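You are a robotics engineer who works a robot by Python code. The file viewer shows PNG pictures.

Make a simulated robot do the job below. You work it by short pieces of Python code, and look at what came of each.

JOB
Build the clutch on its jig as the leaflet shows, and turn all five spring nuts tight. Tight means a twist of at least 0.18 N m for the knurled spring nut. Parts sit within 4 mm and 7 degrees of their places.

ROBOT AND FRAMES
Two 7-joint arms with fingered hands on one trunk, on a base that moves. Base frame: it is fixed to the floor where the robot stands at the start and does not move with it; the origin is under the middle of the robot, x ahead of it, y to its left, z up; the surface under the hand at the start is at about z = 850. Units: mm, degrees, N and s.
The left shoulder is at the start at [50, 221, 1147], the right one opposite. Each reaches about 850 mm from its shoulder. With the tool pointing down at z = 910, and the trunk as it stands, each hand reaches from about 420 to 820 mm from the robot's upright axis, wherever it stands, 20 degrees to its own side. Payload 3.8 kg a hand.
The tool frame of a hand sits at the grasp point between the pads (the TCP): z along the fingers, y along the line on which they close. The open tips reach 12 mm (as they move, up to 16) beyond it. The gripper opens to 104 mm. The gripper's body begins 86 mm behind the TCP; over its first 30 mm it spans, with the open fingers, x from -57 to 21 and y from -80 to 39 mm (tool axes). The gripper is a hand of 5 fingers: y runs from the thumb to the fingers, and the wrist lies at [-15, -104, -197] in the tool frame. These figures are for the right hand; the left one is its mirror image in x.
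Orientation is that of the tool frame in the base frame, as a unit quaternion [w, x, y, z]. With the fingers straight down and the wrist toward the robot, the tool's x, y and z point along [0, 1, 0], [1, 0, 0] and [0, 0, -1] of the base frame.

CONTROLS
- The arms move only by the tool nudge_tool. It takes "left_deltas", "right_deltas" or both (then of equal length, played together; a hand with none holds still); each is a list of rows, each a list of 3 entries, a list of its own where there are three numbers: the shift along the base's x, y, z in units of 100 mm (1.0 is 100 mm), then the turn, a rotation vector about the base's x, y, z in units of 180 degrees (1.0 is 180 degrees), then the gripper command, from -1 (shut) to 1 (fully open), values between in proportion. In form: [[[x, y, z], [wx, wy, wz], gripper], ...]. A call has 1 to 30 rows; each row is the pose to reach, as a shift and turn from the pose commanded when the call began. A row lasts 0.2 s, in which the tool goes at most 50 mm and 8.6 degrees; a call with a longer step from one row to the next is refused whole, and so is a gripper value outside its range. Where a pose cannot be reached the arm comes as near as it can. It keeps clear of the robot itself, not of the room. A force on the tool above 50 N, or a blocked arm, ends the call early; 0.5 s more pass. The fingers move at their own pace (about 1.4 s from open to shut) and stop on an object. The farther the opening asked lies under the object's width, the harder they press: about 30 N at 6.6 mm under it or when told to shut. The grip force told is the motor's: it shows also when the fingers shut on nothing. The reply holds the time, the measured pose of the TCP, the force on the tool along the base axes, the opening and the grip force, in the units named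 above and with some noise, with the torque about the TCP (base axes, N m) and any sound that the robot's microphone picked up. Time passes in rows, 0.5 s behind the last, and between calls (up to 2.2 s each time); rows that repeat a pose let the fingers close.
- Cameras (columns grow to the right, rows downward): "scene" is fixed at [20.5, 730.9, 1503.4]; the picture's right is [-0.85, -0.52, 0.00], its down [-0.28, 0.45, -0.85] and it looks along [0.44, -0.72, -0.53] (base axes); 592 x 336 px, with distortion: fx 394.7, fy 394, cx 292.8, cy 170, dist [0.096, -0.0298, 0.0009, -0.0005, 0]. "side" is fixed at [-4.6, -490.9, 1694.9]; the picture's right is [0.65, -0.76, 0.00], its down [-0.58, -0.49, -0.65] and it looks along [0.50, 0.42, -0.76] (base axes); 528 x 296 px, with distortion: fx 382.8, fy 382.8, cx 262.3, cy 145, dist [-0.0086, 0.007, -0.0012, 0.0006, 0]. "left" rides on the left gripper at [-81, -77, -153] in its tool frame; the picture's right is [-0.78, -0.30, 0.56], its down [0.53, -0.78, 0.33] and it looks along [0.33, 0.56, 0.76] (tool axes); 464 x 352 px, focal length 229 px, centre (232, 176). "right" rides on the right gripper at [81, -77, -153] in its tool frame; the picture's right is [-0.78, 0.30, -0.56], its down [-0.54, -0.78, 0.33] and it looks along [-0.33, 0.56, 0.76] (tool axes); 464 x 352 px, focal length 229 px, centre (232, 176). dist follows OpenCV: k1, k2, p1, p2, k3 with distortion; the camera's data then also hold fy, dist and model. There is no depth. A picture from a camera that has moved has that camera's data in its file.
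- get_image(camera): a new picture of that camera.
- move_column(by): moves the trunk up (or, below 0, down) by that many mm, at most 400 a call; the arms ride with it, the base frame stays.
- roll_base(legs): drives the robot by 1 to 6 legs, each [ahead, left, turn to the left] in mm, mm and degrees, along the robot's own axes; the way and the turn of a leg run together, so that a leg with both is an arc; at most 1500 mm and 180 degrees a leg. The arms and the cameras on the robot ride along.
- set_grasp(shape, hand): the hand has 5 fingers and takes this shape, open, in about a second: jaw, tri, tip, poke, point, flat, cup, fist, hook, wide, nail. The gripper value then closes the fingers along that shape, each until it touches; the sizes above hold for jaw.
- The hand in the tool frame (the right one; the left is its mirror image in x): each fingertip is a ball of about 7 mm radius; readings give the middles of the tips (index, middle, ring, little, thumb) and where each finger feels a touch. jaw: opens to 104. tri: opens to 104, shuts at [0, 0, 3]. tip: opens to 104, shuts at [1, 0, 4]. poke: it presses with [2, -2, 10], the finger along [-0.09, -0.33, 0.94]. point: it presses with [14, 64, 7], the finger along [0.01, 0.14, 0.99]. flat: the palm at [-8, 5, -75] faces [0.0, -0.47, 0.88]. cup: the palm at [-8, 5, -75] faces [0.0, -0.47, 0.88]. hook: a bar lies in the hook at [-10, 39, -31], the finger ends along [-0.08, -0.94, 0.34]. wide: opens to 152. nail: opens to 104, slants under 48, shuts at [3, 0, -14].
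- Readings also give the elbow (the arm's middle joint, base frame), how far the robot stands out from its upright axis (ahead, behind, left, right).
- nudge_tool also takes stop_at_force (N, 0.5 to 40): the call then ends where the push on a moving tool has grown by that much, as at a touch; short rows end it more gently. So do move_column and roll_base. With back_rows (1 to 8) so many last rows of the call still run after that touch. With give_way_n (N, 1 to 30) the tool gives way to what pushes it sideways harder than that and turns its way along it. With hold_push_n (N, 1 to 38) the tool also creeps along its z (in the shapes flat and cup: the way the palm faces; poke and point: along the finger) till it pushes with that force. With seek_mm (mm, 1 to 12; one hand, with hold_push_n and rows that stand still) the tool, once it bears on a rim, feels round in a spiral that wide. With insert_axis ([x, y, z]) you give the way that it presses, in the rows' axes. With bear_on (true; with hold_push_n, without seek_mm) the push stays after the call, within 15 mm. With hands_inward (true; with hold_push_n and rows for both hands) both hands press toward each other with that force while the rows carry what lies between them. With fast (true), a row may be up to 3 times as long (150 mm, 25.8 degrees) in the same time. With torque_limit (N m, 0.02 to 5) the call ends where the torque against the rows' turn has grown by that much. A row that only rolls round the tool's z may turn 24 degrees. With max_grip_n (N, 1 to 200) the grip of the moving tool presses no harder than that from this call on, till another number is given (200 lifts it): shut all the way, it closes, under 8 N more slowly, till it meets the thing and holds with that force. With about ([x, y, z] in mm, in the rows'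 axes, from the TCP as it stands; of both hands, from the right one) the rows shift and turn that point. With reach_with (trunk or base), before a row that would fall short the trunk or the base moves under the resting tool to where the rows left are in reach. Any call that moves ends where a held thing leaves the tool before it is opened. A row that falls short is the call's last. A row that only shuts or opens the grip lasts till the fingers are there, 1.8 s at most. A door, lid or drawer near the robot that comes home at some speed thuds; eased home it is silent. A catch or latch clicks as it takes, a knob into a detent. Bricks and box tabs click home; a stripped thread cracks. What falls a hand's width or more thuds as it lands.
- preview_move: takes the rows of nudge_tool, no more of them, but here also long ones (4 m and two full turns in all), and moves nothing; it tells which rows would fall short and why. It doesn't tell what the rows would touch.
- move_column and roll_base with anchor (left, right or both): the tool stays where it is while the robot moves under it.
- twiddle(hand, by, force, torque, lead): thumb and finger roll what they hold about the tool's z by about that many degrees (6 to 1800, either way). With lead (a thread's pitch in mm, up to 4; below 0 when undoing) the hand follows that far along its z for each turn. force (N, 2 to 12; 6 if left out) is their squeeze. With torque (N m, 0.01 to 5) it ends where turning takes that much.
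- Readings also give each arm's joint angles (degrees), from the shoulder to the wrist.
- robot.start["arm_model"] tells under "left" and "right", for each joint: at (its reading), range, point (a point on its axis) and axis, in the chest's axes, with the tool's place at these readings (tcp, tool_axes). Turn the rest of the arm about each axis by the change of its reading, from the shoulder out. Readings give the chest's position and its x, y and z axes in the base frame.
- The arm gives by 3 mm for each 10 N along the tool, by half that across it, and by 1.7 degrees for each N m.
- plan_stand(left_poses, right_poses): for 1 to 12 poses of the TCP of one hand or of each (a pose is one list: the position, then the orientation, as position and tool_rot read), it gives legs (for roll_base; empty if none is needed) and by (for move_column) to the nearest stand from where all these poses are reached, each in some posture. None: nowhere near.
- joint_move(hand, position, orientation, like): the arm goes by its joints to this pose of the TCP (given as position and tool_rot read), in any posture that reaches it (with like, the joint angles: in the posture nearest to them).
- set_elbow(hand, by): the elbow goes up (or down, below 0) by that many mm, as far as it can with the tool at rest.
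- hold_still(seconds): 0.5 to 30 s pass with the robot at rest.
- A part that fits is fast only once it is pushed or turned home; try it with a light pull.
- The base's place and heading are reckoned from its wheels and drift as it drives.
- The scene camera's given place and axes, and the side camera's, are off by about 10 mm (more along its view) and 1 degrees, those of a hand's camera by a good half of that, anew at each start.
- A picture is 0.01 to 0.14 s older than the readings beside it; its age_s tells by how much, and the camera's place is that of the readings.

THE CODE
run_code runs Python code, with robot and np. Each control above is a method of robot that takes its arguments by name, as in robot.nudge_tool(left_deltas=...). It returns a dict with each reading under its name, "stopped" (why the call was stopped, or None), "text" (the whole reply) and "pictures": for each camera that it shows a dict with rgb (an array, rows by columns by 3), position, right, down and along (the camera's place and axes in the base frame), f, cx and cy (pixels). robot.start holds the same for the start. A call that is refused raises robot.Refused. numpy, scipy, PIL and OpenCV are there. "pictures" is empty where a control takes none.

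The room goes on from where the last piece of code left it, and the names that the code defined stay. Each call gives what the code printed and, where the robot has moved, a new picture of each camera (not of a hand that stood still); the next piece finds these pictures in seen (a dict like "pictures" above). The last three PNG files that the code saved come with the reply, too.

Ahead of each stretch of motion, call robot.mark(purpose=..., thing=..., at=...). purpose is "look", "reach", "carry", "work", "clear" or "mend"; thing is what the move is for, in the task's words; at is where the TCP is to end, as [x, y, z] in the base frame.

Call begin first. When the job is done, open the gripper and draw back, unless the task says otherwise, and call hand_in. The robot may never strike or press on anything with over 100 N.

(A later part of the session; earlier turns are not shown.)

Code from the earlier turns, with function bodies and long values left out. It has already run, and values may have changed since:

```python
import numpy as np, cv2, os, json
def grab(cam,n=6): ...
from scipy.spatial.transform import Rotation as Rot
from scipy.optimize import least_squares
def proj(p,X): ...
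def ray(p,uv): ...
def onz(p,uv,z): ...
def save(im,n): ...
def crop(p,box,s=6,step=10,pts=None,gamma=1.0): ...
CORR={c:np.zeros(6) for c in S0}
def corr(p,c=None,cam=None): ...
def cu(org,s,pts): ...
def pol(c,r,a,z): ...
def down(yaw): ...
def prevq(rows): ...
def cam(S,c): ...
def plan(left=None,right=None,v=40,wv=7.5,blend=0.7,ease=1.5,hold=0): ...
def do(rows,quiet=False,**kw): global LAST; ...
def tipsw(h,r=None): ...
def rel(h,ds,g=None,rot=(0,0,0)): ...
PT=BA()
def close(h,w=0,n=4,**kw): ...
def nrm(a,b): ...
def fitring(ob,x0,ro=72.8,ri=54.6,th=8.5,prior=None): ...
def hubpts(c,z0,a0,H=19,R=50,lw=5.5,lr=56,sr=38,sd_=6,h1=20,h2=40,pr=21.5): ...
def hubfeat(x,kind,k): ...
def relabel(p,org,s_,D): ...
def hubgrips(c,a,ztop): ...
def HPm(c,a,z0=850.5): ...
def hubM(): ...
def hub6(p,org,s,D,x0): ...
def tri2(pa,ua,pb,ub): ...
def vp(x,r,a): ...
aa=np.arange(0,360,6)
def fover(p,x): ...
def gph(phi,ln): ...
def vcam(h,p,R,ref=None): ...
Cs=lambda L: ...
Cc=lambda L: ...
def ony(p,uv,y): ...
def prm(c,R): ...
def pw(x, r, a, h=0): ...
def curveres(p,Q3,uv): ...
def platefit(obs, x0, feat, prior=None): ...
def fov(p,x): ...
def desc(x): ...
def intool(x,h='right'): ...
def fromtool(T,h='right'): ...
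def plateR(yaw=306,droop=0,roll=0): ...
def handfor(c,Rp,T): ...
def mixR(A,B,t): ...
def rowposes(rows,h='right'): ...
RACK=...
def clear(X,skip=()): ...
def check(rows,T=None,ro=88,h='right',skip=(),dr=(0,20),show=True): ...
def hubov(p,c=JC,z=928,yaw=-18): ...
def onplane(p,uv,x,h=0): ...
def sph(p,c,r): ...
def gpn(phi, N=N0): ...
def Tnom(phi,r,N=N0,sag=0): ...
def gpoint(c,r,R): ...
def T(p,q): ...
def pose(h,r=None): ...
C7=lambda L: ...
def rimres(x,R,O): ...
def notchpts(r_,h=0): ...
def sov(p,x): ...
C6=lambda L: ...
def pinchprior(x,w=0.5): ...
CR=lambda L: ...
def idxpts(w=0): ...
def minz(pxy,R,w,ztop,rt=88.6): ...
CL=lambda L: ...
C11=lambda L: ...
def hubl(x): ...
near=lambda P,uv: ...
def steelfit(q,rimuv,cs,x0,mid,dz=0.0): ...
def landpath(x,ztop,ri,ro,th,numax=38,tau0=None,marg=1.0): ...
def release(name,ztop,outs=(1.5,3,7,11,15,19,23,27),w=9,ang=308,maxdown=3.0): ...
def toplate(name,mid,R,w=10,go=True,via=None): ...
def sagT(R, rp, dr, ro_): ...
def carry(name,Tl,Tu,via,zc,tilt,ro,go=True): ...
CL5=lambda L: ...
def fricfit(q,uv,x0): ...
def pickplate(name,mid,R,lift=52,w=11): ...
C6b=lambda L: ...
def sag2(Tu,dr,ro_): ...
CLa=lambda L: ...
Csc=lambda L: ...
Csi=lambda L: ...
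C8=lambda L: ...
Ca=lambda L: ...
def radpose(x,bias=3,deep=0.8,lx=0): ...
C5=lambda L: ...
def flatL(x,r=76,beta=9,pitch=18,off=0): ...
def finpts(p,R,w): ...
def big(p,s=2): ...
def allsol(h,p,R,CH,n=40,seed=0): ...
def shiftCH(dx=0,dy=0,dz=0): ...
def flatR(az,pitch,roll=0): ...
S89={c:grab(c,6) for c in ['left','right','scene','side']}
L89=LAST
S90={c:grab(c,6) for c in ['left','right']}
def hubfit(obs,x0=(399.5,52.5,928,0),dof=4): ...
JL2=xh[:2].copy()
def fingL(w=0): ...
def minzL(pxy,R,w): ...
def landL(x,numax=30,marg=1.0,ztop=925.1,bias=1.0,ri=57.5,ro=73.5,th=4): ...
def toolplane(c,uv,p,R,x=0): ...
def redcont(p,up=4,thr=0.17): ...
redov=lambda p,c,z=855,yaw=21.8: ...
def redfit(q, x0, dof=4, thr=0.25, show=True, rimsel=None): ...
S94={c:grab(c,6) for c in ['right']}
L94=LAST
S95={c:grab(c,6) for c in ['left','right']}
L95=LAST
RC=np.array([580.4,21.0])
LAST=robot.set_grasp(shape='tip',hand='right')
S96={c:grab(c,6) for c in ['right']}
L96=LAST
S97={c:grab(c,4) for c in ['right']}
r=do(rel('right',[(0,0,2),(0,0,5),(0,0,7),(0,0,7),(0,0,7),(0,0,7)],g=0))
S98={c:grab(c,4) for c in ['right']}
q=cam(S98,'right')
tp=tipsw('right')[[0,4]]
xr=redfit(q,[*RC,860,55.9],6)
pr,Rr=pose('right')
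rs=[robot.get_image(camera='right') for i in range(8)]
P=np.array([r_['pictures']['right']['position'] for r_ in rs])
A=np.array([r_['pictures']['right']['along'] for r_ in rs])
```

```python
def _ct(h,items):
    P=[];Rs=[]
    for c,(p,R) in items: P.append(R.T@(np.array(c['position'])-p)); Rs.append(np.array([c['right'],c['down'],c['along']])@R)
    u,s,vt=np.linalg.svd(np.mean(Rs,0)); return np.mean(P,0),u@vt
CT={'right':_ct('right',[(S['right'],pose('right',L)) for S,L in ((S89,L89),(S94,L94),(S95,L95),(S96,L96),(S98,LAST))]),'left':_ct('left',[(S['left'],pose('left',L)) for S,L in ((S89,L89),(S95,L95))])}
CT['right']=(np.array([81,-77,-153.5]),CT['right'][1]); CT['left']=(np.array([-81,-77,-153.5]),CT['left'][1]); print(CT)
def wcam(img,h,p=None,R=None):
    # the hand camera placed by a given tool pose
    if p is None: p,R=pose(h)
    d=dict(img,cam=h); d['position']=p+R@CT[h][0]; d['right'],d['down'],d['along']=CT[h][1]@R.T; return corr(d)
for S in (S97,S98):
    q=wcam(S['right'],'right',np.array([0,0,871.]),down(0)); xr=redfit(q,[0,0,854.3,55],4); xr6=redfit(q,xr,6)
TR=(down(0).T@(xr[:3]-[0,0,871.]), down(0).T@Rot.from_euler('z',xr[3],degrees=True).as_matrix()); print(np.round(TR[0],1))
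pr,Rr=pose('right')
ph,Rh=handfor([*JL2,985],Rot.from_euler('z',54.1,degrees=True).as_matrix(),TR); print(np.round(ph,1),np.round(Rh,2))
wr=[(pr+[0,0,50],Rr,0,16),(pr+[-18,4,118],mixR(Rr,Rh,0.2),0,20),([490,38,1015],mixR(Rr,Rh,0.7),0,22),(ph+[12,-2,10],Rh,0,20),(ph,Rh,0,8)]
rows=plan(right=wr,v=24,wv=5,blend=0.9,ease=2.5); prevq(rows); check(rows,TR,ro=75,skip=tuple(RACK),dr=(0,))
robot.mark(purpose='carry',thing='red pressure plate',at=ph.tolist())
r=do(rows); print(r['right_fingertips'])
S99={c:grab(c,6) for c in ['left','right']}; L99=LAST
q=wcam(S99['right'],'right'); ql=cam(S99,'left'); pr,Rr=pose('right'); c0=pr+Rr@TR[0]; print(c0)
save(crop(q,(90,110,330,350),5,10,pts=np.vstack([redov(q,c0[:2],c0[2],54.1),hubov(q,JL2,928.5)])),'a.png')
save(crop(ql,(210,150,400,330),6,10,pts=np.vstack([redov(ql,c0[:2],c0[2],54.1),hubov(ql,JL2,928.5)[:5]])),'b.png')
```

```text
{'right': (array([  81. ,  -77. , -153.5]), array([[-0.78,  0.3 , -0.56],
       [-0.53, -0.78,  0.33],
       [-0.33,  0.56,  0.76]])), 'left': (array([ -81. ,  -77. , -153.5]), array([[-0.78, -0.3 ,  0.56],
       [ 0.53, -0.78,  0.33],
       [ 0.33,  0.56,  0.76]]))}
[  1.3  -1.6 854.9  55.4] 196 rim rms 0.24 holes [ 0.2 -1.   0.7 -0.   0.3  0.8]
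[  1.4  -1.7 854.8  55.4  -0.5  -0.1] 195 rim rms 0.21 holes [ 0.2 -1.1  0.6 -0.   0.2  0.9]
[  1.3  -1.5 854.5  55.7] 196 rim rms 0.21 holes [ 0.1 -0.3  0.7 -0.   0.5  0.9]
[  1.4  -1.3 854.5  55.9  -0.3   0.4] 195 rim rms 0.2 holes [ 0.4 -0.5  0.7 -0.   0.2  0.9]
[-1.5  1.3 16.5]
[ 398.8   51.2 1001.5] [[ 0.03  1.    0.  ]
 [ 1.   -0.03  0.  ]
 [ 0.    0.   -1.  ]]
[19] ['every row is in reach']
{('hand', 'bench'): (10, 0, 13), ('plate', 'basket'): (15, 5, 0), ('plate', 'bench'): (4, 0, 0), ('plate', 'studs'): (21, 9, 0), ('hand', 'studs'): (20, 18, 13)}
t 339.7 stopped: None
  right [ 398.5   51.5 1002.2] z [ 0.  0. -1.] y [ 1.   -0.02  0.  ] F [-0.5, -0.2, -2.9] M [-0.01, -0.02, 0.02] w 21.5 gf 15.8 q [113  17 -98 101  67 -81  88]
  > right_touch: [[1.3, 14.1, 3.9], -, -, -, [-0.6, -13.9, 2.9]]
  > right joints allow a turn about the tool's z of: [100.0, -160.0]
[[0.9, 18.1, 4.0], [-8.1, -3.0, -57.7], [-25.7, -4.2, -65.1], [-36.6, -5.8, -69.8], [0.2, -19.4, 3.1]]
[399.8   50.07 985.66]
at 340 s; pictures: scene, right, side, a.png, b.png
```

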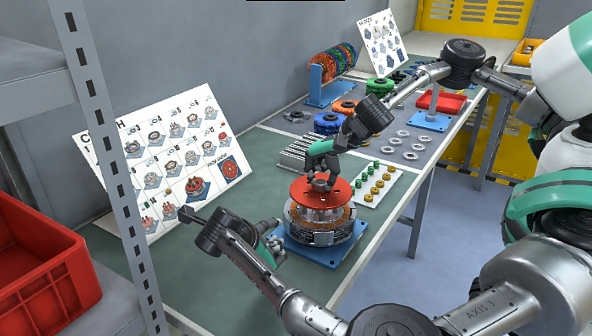

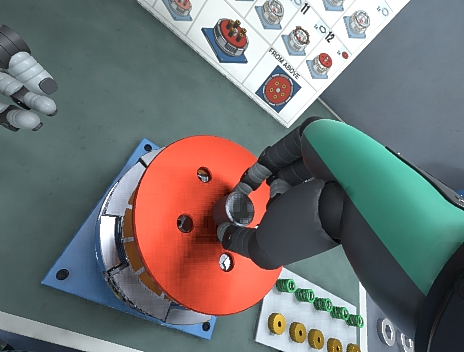

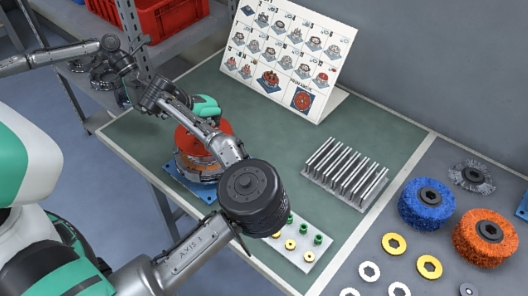

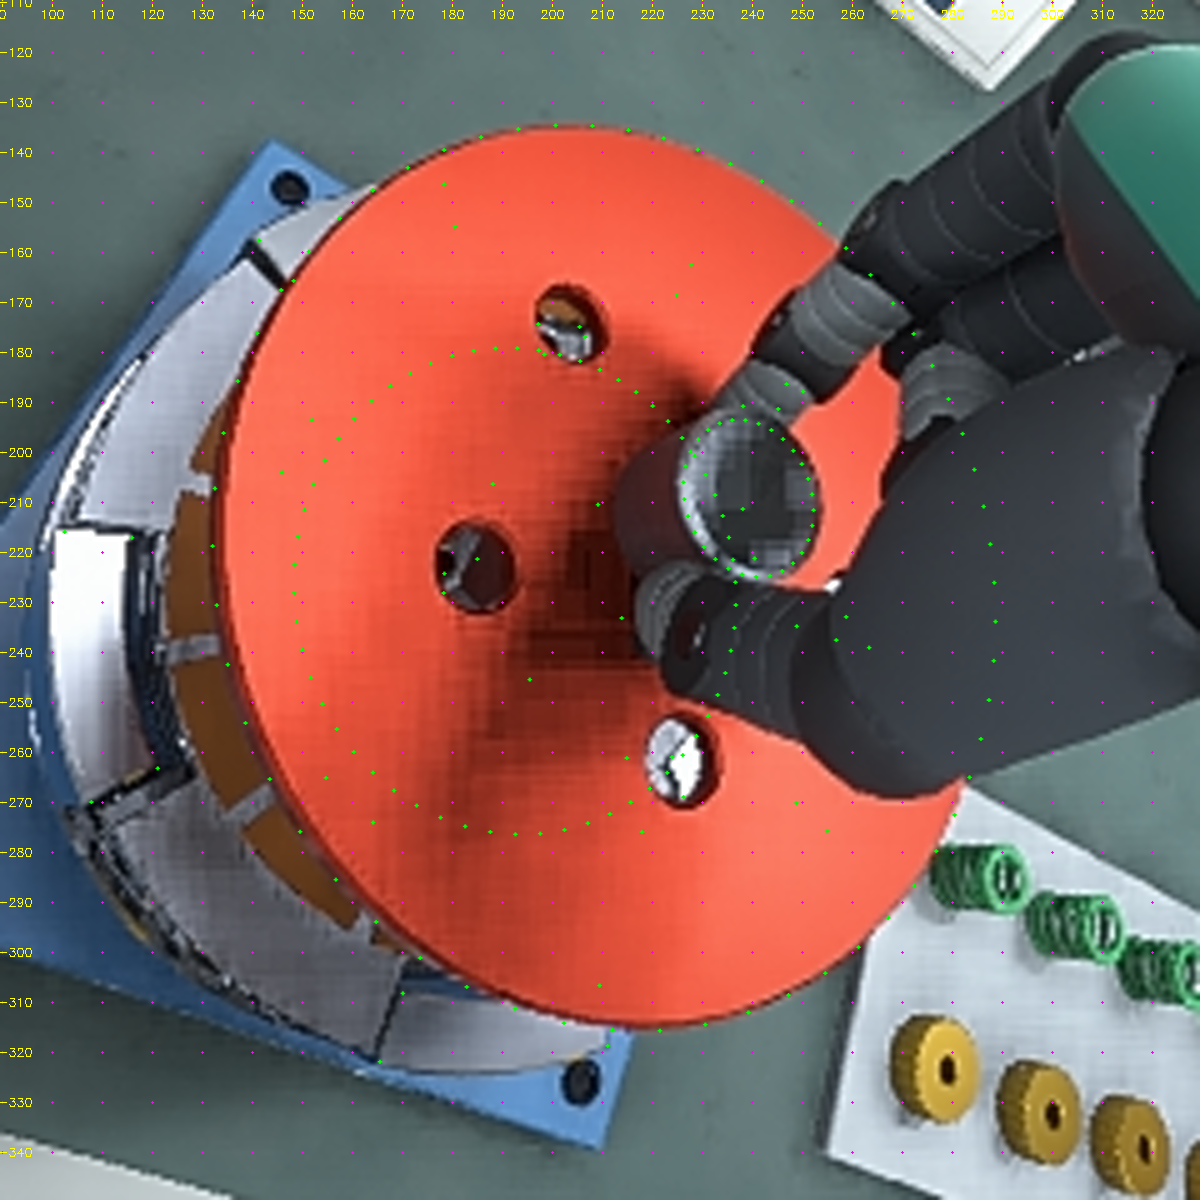

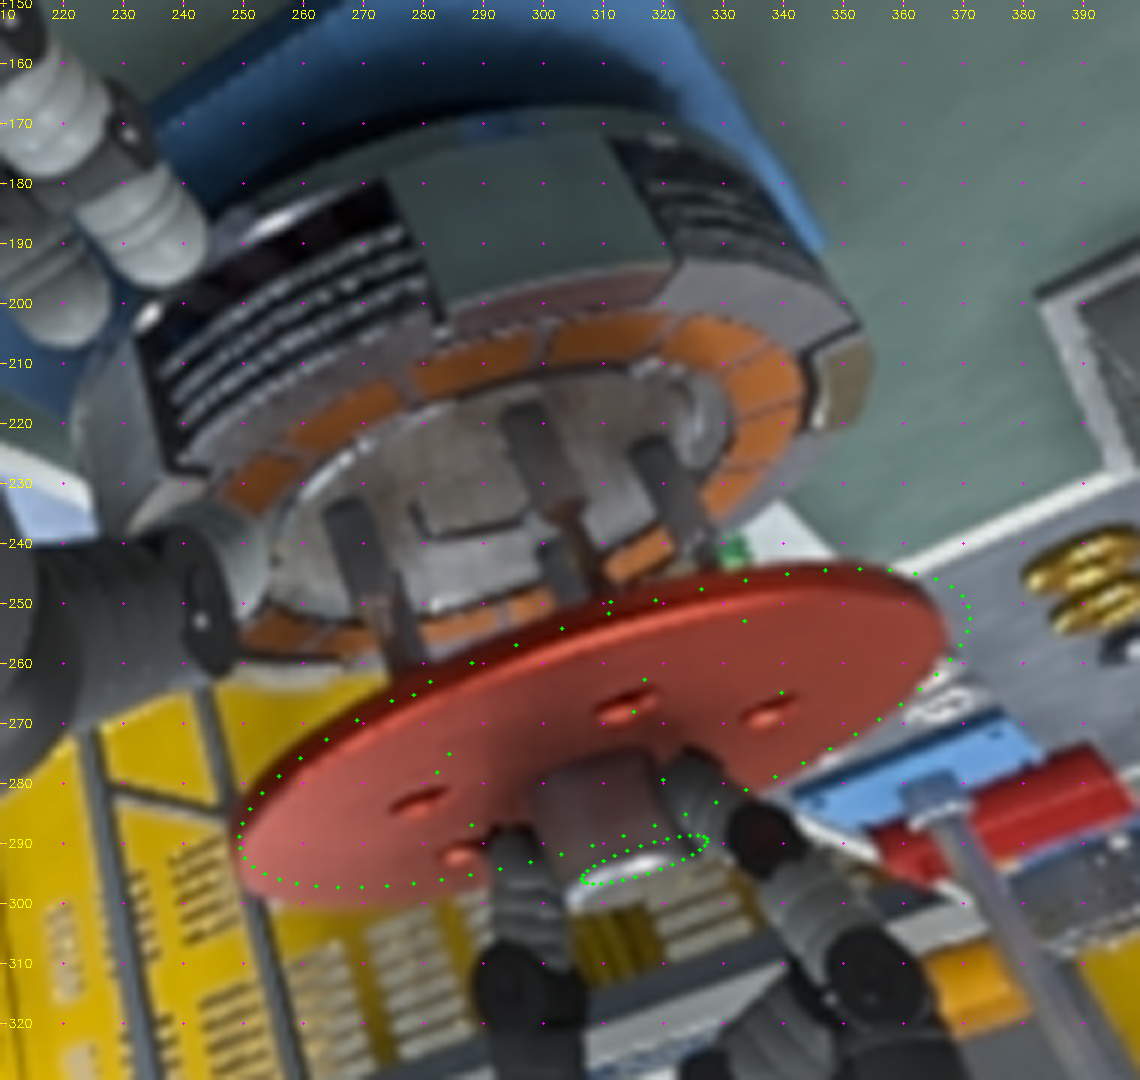

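```python
ql95=cam(S95,'left')
uvl=cu((210,150),6,[(601,610),(737,627),(622,716),(438,757),(384,178),(611,138),(680,256),(443,305),(862,328),(422,548),(416,505)])
save(crop(ql95,(255,200,365,290),11,10,pts=hubov(ql95,JL2,928.5)),'a.png')
save(crop(q,(90,140,230,330),6,10),'b.png')
print(np.round(ql95['position']-ql['position'],1))
```

```text
[ 2.2 -0.2 -0.8]
at 340 s; pictures: a.png, b.png
```

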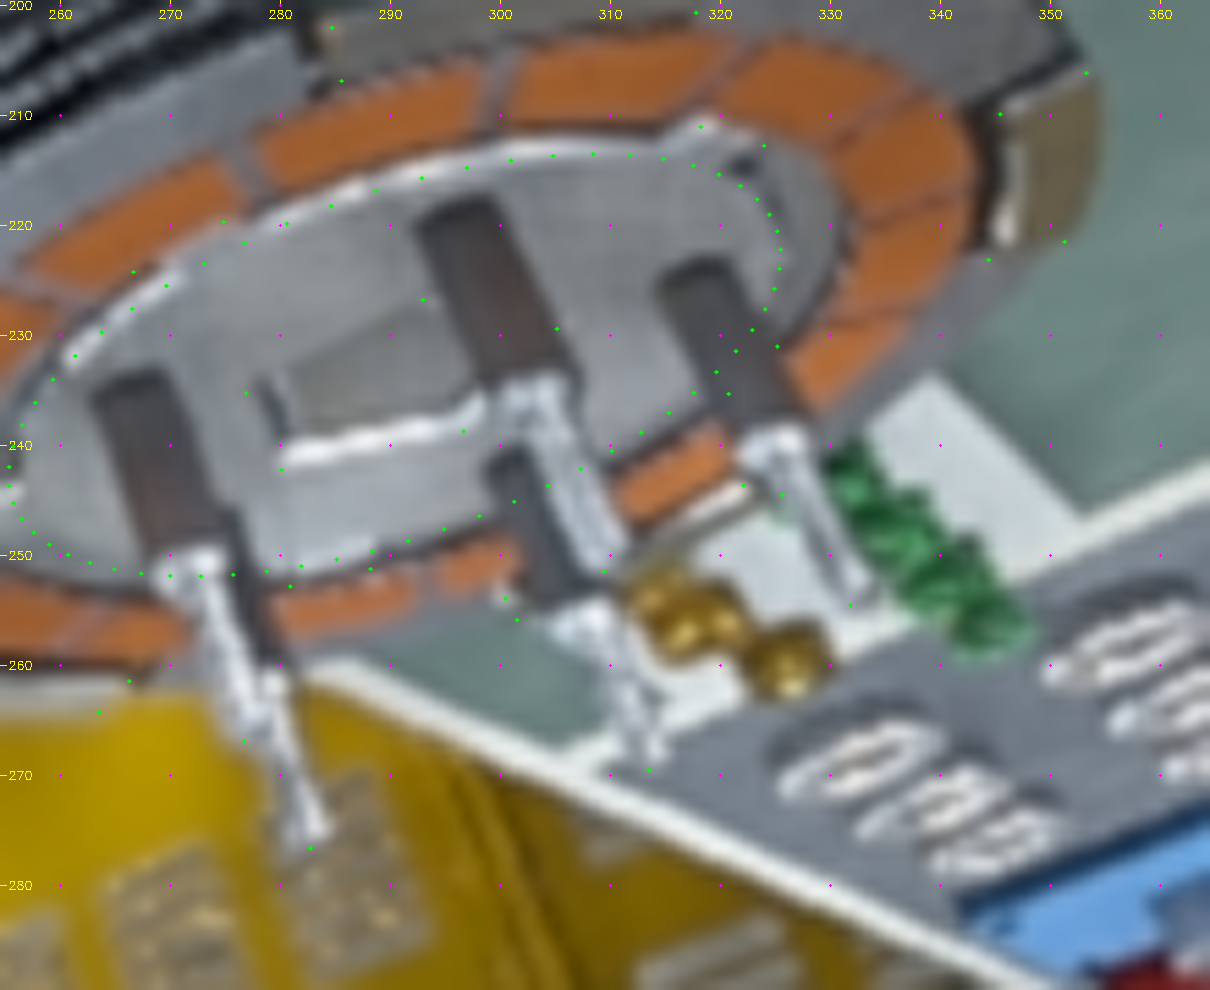

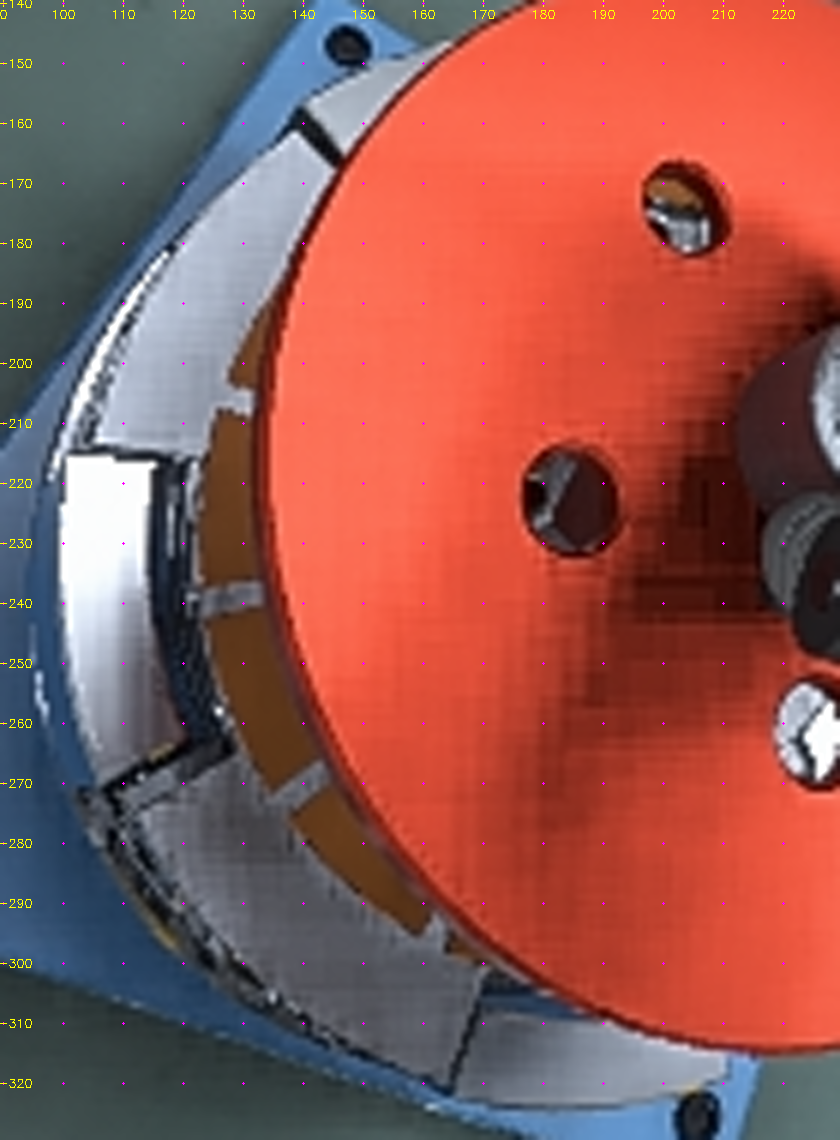

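```python
uvh=cu((90,140),6,[(67,453),(160,459),(101,789),(188,738),(301,107),(455,1094),(480,1008),(728,1077)])
xh2,res,lab=hubfit([(q,uvh)],x0=(*JL2,928.5,0)); print('hub by right',np.round(xh2,1),res,lab)
uvl=cu((255,200),11,[(607,558),(860,598),(647,762),(313,842),(245,732),(1088,68),(1002,112),(1003,245)])
xl2,res,lab=hubfit([(ql95,uvl)],x0=(*JL2,928.5,0)); print('hub by left',np.round(xl2,1),res,lab)
qA=dict(q); qA['position']=q['position']+(np.r_[JL2,928.5]-xh2[:3])
qB=dict(ql); qB.update({k:ql95[k] for k in('right','down','along')}); qB['position']=ql95['position']+(np.r_[JL2,928.5]-xl2[:3])
xr=redfit(qA,[*c0,54.1],4); xr6=redfit(qA,xr,6)
hl=cu((210,150),6,[(624,706),(768,712),(418,803),(462,855)]); hr=cu((90,140),6,[(687,208),(571,500)]); hr=np.vstack([hr,cu((90,110),5,[(683,762)])])
def f(x):
    H=Rot.from_euler('z',x[3],degrees=True).apply(pol([0,0],x[4],72*np.arange(5),0))+x[:3]
    return np.r_[(proj(qB,H[[0,4,1,2]])-hl).ravel(),(proj(qA,H[[0,1,2]])-hr).ravel()]
s=least_squares(f,[*c0,54.1,37.6]); print(np.round(s.x,1),np.round(s.fun,1))
save(crop(qB,(235,215,385,320),8,10,pts=np.vstack([redov(qB,s.x[:2],s.x[2],s.x[3]),proj(qB,pol(JL2,37.6,54.1+72*np.arange(5),s.x[2]))])),'a.png')
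```

```text
hub by right [400.   50.7 929.2   0.2] [ 0.6  0.4 -1.4  0.5  0.4 -1.2 -0.7  0.5  0.6 -0.6 -0.2 -0.   0.2  0.5  0.1 -0.6] [array([17,  7, 18,  8, 16, 19,  9, 20])]
hub by left [401.   50.4 928.    0.2] [-0.1  0.4 -0.6 -0.2  0.5 -0.   0.  -0.2  0.1  0.1  0.4 -0.2  0.3 -0.4 -0.8  0.8] [array([ 0,  4,  3,  2,  1, 24, 14, 13])]
[399.8  49.1 984.5  56.7] 185 rim rms 0.41 holes [-0.  -0.8  2.3  0.7  0.  -0.2]
[400.   49.2 984.5  56.3  -0.7   0.1] 181 rim rms 0.41 holes [-0.1 -1.1  2.1  0.2 -0.  -0.4]
[398.   51.  989.3  56.3  37.8] [ 0.2  0.5  0.6  0.7  0.5 -0.1  0.5 -0.9 -0.3  0.1 -0.3  0.4 -0.5  0.1]
at 340 s; pictures: a.png
```

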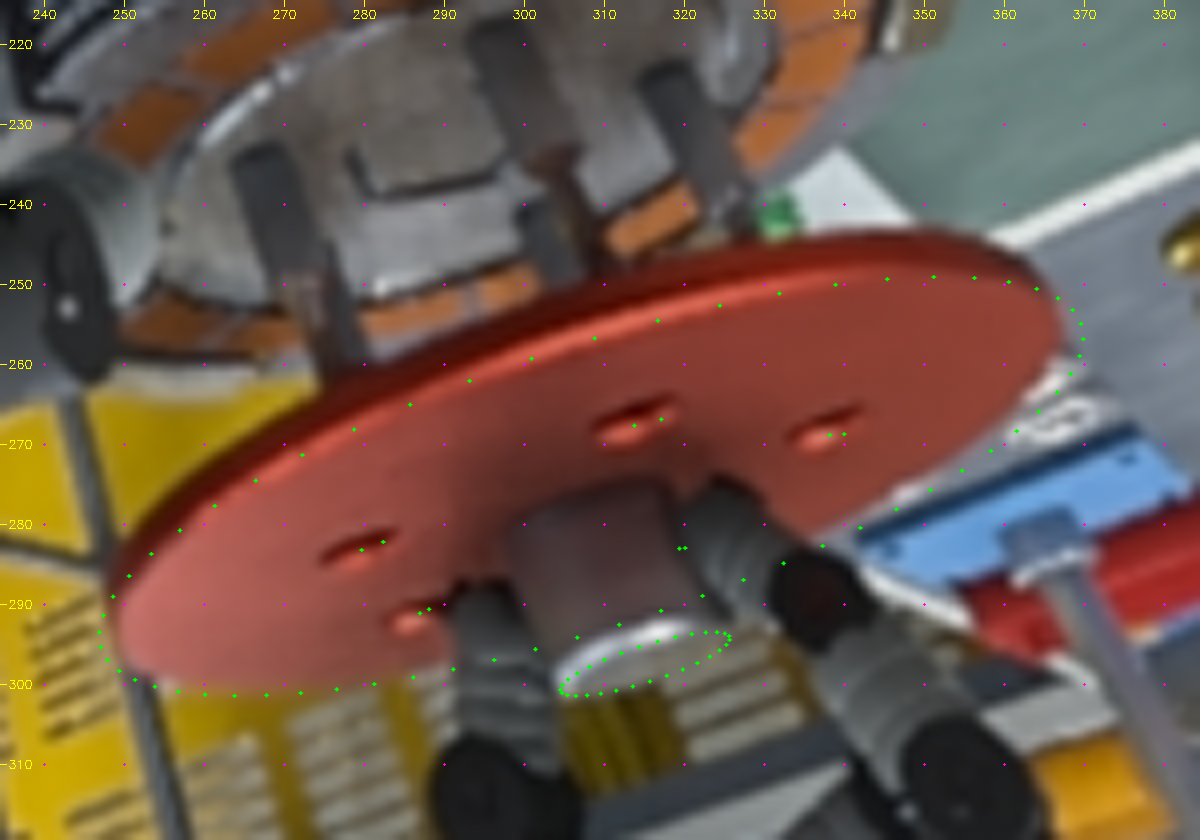

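```python
pr,Rr=pose('right'); zs=[-3,-7,-10.5,-13,-15.5,-19,-23.5,-28,-31.5,-33.5,-35.5,-37.5,-40.5,-44.5,-48,-50.5,-52.5,-54,-55.2]
rows={'right_deltas':[[[0.021*min(1,(i+1)/3),-0.013*min(1,(i+1)/3),z/100],[0,0,-2.0/180*min(1,(i+1)/3)],-1] for i,z in enumerate(zs)]}
robot.mark(purpose='carry',thing='red pressure plate',at=(pr+[2.1,-1.3,-54.5]).tolist())
r=do(rows,stop_at_force=3); print(r['right_fingertips'])
S100={c:grab(c,6) for c in ['left','right']}; L100=LAST
q=wcam(S100['right'],'right'); ql=dict(qB,rgb=S100['left']['rgb'])
save(crop(q,(70,110,330,350),4,10),'a.png')
save(crop(ql,(215,160,375,300),7,10,pts=proj(ql,pol(JL2,73,aa,935))),'b.png')
```

```text
t 343.7 stopped: stopped in row 18 (right hand): the force on the tool changed by as much as was asked; the commanded pose now lies on the row's line, as far along as the tool got
  right [401.6  50.9 952.6] z [-0. -0. -1.] y [ 1.   -0.06 -0.  ] F [-0.2, 1.3, -3.3] M [-0.01, -0.07, -0.08] w 21.3 gf 16.1 q [ 108   16 -101  101   61  -80   93]
  > right_touch: [[1.8, 13.5, 4.1], -, -, -, [1.1, -15.1, 3.0]]
  > right joints allow a turn about the tool's z of: [110.0, -170.0]
  > stopped in row 18 (right hand): the force on the tool changed by as much as was asked; the commanded pose now lies on the row's line, as far along as the tool got
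[[0.8, 17.0, 4.0], [-8.1, -3.0, -57.7], [-25.1, -3.9, -66.3], [-36.6, -5.8, -69.8], [1.9, -18.9, 3.0]]
at 344 s; pictures: scene, right, side, a.png, b.png
```

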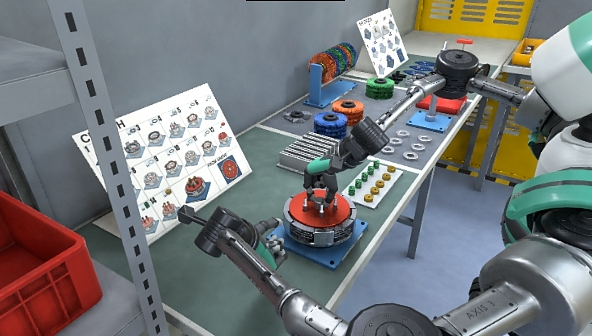

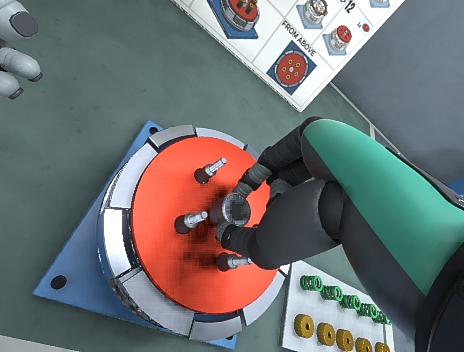

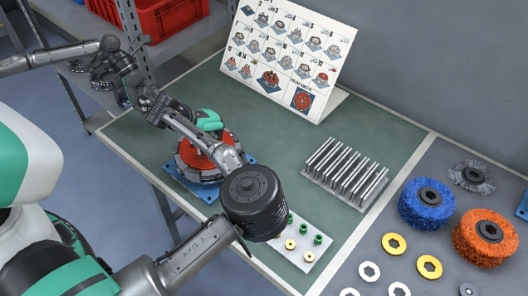

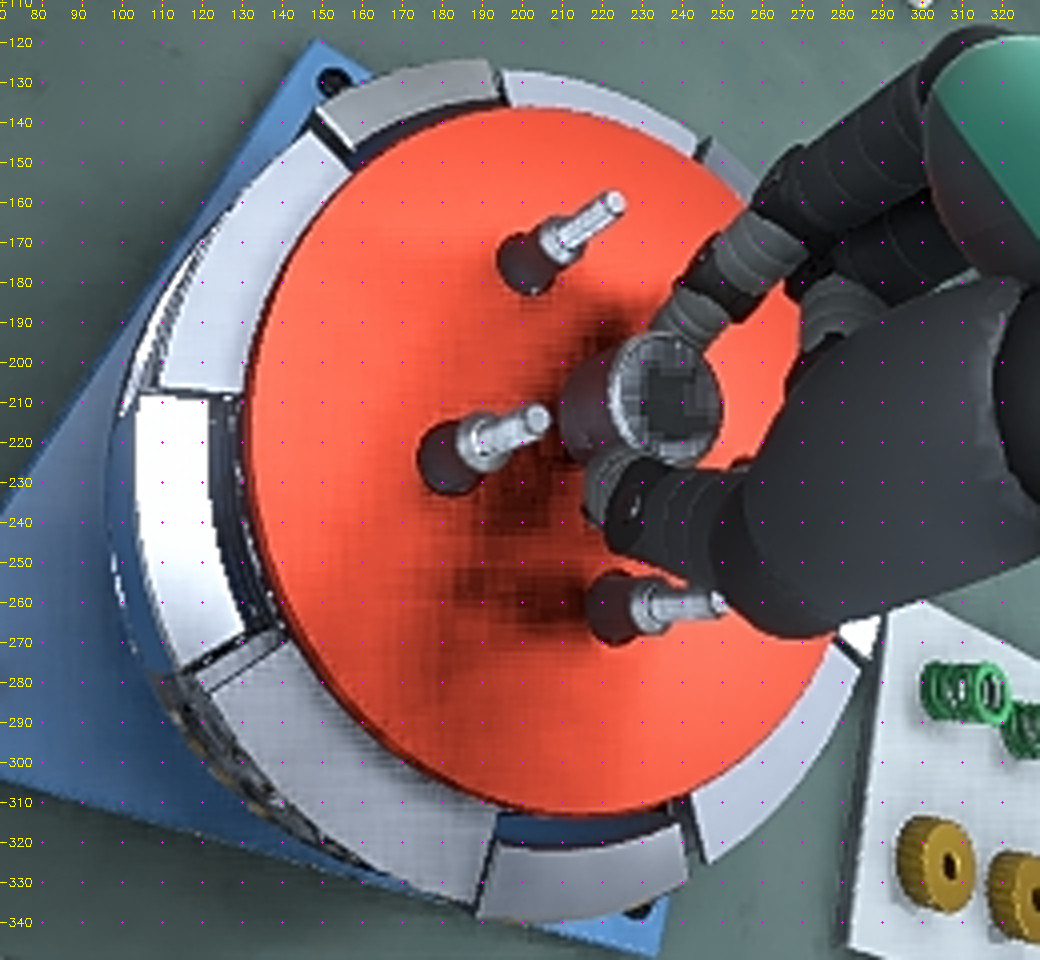

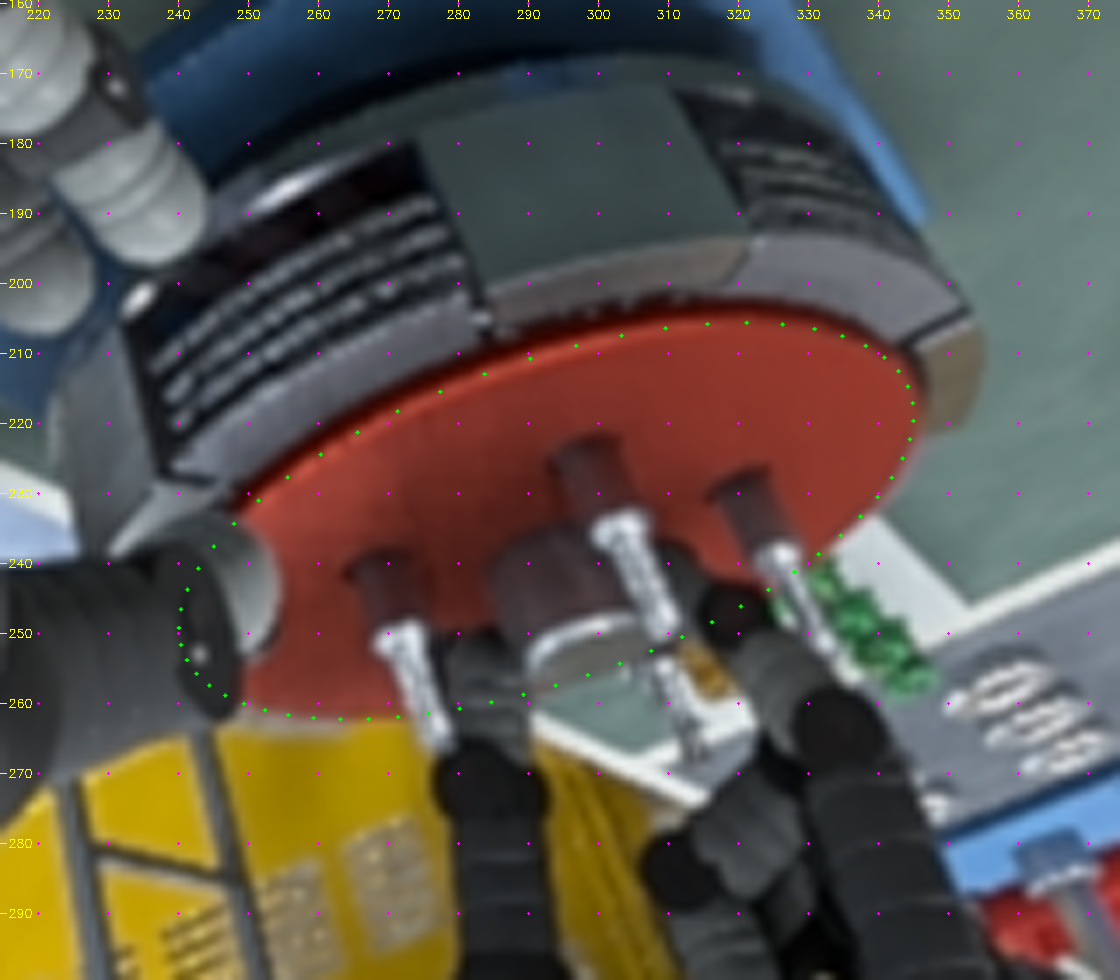

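```python
q89=wcam(S89['right'],'right',*pose('right',L89)); q90=cam(S90,'right'); q100=wcam(S100['right'],'right')
save(crop(q89,(0,130,200,352),5,10),'a.png')
save(crop(q90,(140,240,290,352),8,10),'b.png')
save(crop(q100,(280,255,410,352),9,10),'c.png')
print({k:np.round(v,1).tolist() for k,v in PT.items() if k[0] in 'sn'})
```

```text
{'n1': [347.9, -139.7, 868.3], 'n2': [347.5, -184.0, 868.2], 'n3': [349.0, -225.1, 868.3], 'n4': [347.5, -272.1, 868.2], 'n5': [351.6, -324.5, 868.2], 's1': [399.8, -139.7, 880.3], 's2': [400.2, -184.4, 880.2], 's3': [399.9, -227.8, 880.3], 's4': [399.5, -271.8, 880.3], 's5': [399.3, -314.9, 880.2]}
at 344 s; pictures: a.png, b.png, c.png
```

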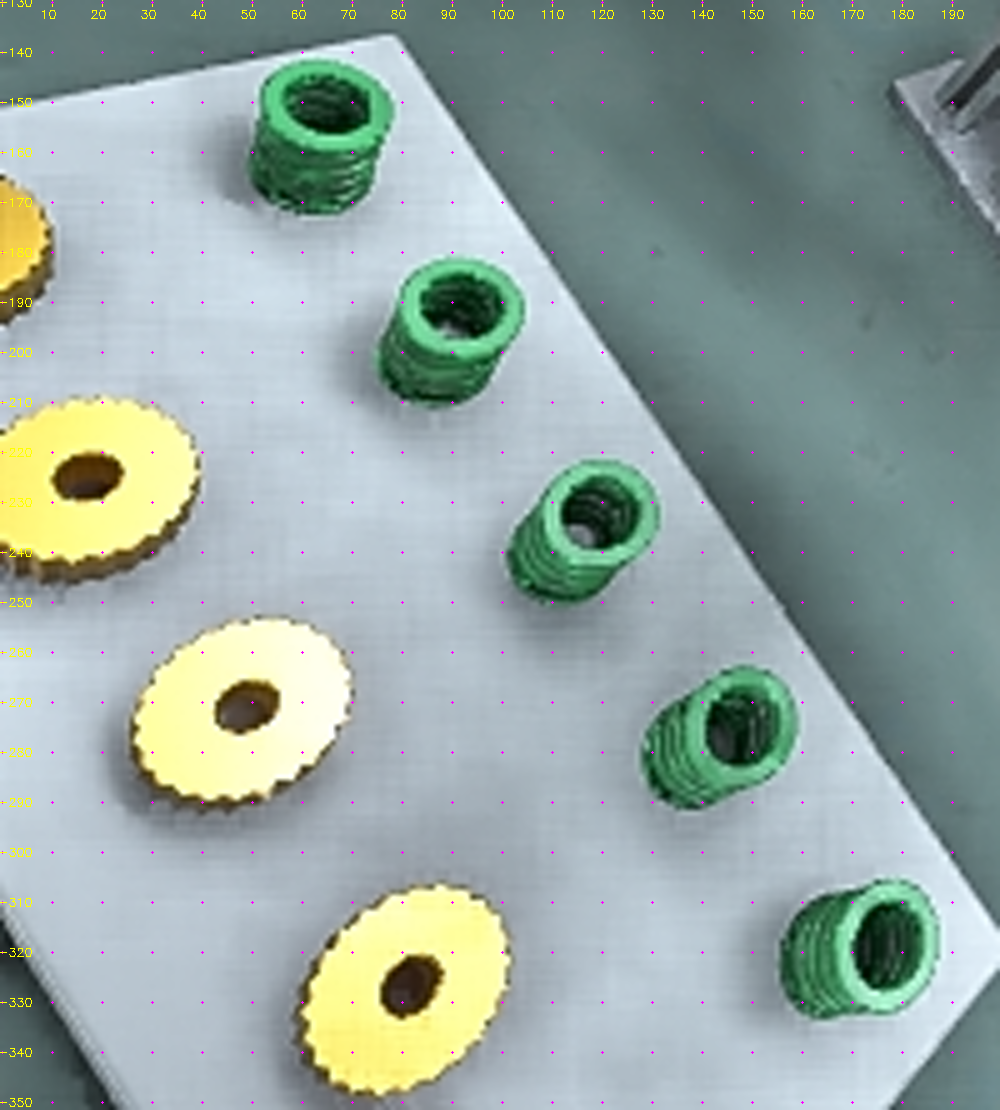

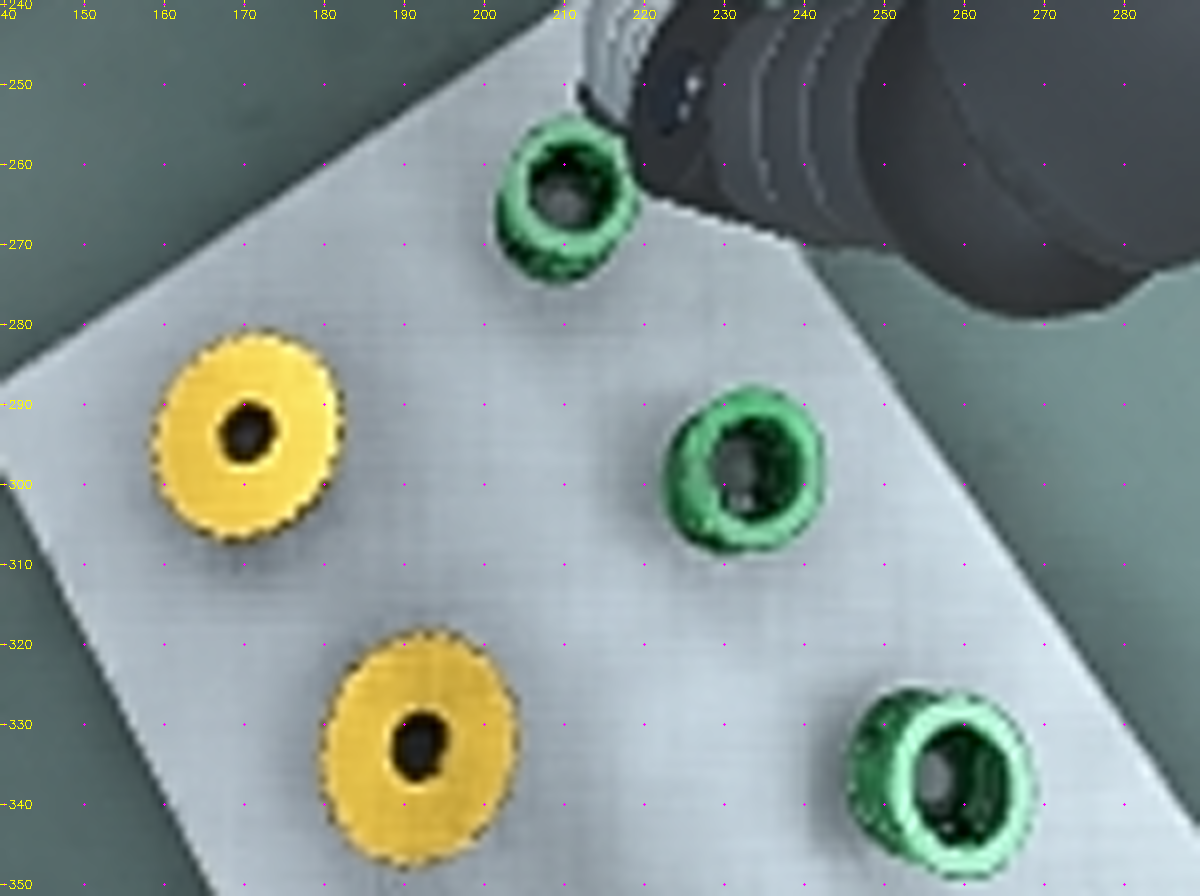

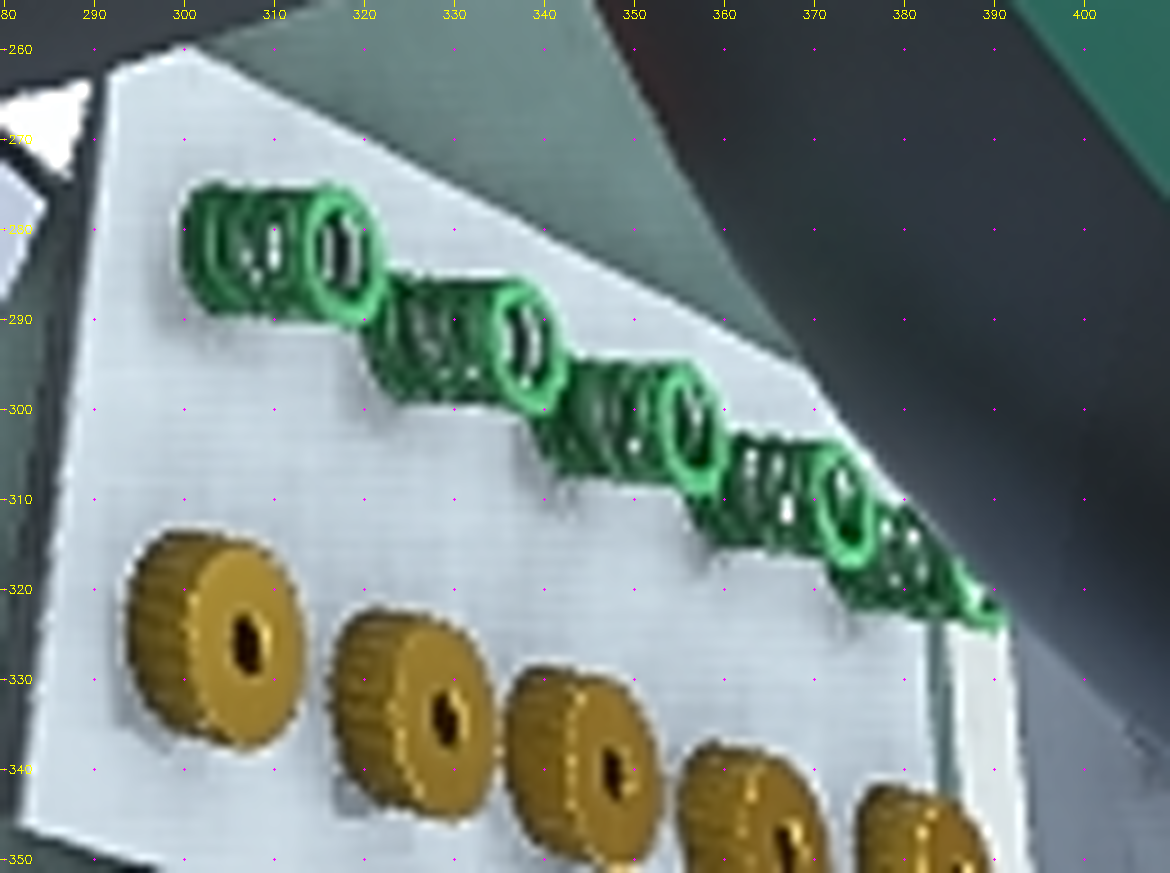

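```python
def tri3(obs):
    A=np.zeros((3,3)); b=np.zeros(3)
    for p,uv in obs:
        d=ray(p,uv)[0]; M=np.eye(3)-np.outer(d,d); A+=M; b+=M@p['position']
    X=np.linalg.solve(A,b); return X,[np.round(proj(p,X[None])[0]-np.ravel(uv),1).tolist() for p,uv in obs]
a=lambda XY:(q89,cu((0,130),5,[XY])); b=lambda XY:(q90,cu((140,240),8,[XY])); c=lambda XY:(q100,cu((280,255),9,[XY]))
O={'s1':[a((326,105)),b((572,186)),c((343,253))],'s2':[a((462,305)),b((757,468)),c((530,346))],'s3':[a((601,513)),b((962,786)),c((690,427))],'s4':[a((742,728)),c((845,505))],'s5':[a((888,945))],
'n1':[b((248,432)),c((247,644))],'n2':[b((419,746)),c((446,718))],'n3':[a((87,476)),c((612,773))],'n4':[a((247,707)),c((790,843))],'n5':[a((412,986))]}
for k,o in O.items():
    zt=880 if k[0]=='s' else 868
    print(k,*(tri3(o) if len(o)>1 else ''),[np.round(onz(p,uv,zt)[0,:2],1).tolist() for p,uv in o])
def dia(p,org,s,pts,z):
    X=onz(p,cu(org,s,pts),z)[:,:2]; s_=least_squares(lambda x:np.hypot(*(X-x[:2]).T)-x[2],[*X.mean(0),8]); return np.round(s_.x,1)
print('spring outer',dia(q89,(0,130),5,[(543,520),(565,473),(610,461),(650,483),(658,520),(630,557),(585,565),(553,548)],880),'inner',dia(q89,(0,130),5,[(562,515),(580,484),(612,479),(638,505),(630,535),(595,548),(570,538)],880))
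print('nut outer',dia(q89,(0,130),5,[(132,735),(165,663),(265,617),(335,640),(353,690),(310,765),(215,802),(150,780)],868),'inner',dia(q89,(0,130),5,[(214,712),(230,686),(262,680),(280,700),(265,728),(235,734)],868))
# heights: the bottom rims
for nm,p,org,s,top,bot,r_ in (('spring',q100,(280,255),9,'s1',(181,250),9.7),('nut',q100,(280,255),9,'n1',(126,625),13.2)):
    X,_=tri3(O[top]); u=(p['position']-X)[:2]; u/=np.linalg.norm(u); e=X[:2]+r_*u; d=ray(p,cu(org,s,[bot]))[0]; t=((e-p['position'][:2])@u)/(d[:2]@u); print(nm,'top',round(X[2],1),'bottom',round(p['position'][2]+t*d[2],1))
```

```text
s1 [ 401.64 -140.61  882.24] [[-1.0, 0.3], [0.8, -0.8], [0.1, 0.4]] [[403.3, -139.3], [400.8, -140.5], [402.9, -143.2]]
s2 [ 401.46 -184.69  882.97] [[-0.9, 0.6], [0.6, -0.9], [0.2, 0.2]] [[403.5, -183.4], [401.0, -185.1], [402.6, -188.6]]
s3 [ 401.47 -228.7   882.09] [[-1.0, 0.9], [0.5, -1.2], [0.3, 0.1]] [[403.4, -228.1], [400.8, -229.5], [402.2, -231.5]]
s4 [ 401.4  -272.66  882.55] [[-0.5, 0.4], [0.1, -0.3]] [[402.9, -272.9], [401.8, -277.1]]
s5 [[402.9, -317.2]]
n1 [ 349.21 -140.62  870.25] [[0.5, -0.4], [-0.0, 0.5]] [[348.6, -140.4], [350.0, -143.3]]
n2 [ 349.06 -184.74  870.13] [[0.6, -0.6], [0.0, 0.6]] [[348.3, -184.9], [350.0, -187.6]]
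n3 [ 348.14 -191.14  892.01] [[0.7, -0.3], [-0.0, 0.3]] [[351.0, -183.2], [350.8, -228.6]]
n4 [ 348.01 -229.21  895.23] [[-0.4, 0.2], [0.0, -0.2]] [[352.0, -225.4], [350.4, -277.3]]
n5 [[350.7, -272.7]]
spring outer [ 403.6 -228.1    9.5] inner [ 403.4 -228.1    6.3]
nut outer [ 352.2 -225.3   12.8] inner [ 352.1 -225.4    3.9]
spring top 882.2 bottom 859.8
nut top 870.3 bottom 860.2
at 344 s; pictures: none, as the robot has not moved
```

```python
SP=[np.array([401.6,y]) for y in (-140.5,-184.7,-228.7,-272.7,-316.6)]
pr,Rr=pose('right')
robot.mark(purpose='clear',thing='red pressure plate',at=(pr+[0,2,45]).tolist())
r=do(rel('right',[(0,0.7,0),(0,1.3,0)],g=29),max_grip_n=200); print(r['right_fingertips'])
pr,Rr=pose('right'); Rs=down(8); pre=np.array([*SP[0],905.])
rows=plan(right=[(pr+[0,0.5,34],Rr,29,14),(pr+[0,-25,56],Rr,31,24),([402,-95,985],mixR(Rr,Rs,0.7),34),(pre+[0,3,30],Rs,36,30),(pre,Rs,36,18)],v=36,blend=0.8,ease=1.5); prevq(rows); check(rows,skip=tuple(RACK))
robot.mark(purpose='reach',thing='spring',at=[*SP[0].tolist(),878.5])
r=do(rows); print(r['right_fingertips'])
S101={c:grab(c,6) for c in ['left','right']}; L101=LAST
q=wcam(S101['right'],'right'); ql=dict(qB,rgb=S101['left']['rgb'])
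save(crop(q,(140,160,300,300),7,10,pts=proj(q,np.vstack([pol(SP[0],9.5,aa[::3],882),tipsw('right')[[0,4]]]))),'a.png')
save(crop(ql,(215,160,375,300),7,10,pts=proj(ql,pol(JL2,73,aa,935))),'b.png')
```

```text
t 345.2 stopped: None
  right [401.2  49.8 952.4] z [-0.  0. -1.] y [ 1.   -0.06 -0.  ] F [-0.2, -0.3, 0.9] M [-0.01, 0.0, -0.03] w 27.8 gf 0.0 q [ 108   16 -101  101   61  -80   93]
  > right joints allow a turn about the tool's z of: [100.0, -170.0]
[[0.4, 22.2, 3.9], [-7.6, -2.9, -51.4], [-24.6, -8.2, -58.9], [-37.4, -7.0, -65.3], [0.0, -23.1, 3.2]]
[13] ['every row is in reach']
{('hand', 'basket'): (15, 0, 13), ('hand', 'studs'): (-7, 0, 13), ('hand', 'tray'): (10, 12, 13)}
t 348.3 stopped: None
  right [ 401.  -138.6  906. ] z [ 0.    0.01 -1.  ] y [0.99 0.13 0.  ] F [-0.3, 0.4, -1.0] M [-0.02, 0.06, 0.02] w 32.2 gf 0.1 q [ 105   55 -106  120   53  -61   69]
  > right joints allow a turn about the tool's z of: [120.0, -210.0]
[[0.0, 24.5, 4.0], [-7.8, -2.7, -47.6], [-24.8, -6.8, -54.8], [-36.2, -9.1, -61.7], [-0.6, -24.6, 3.2]]
at 348 s; pictures: scene, right, side, a.png, b.png
```

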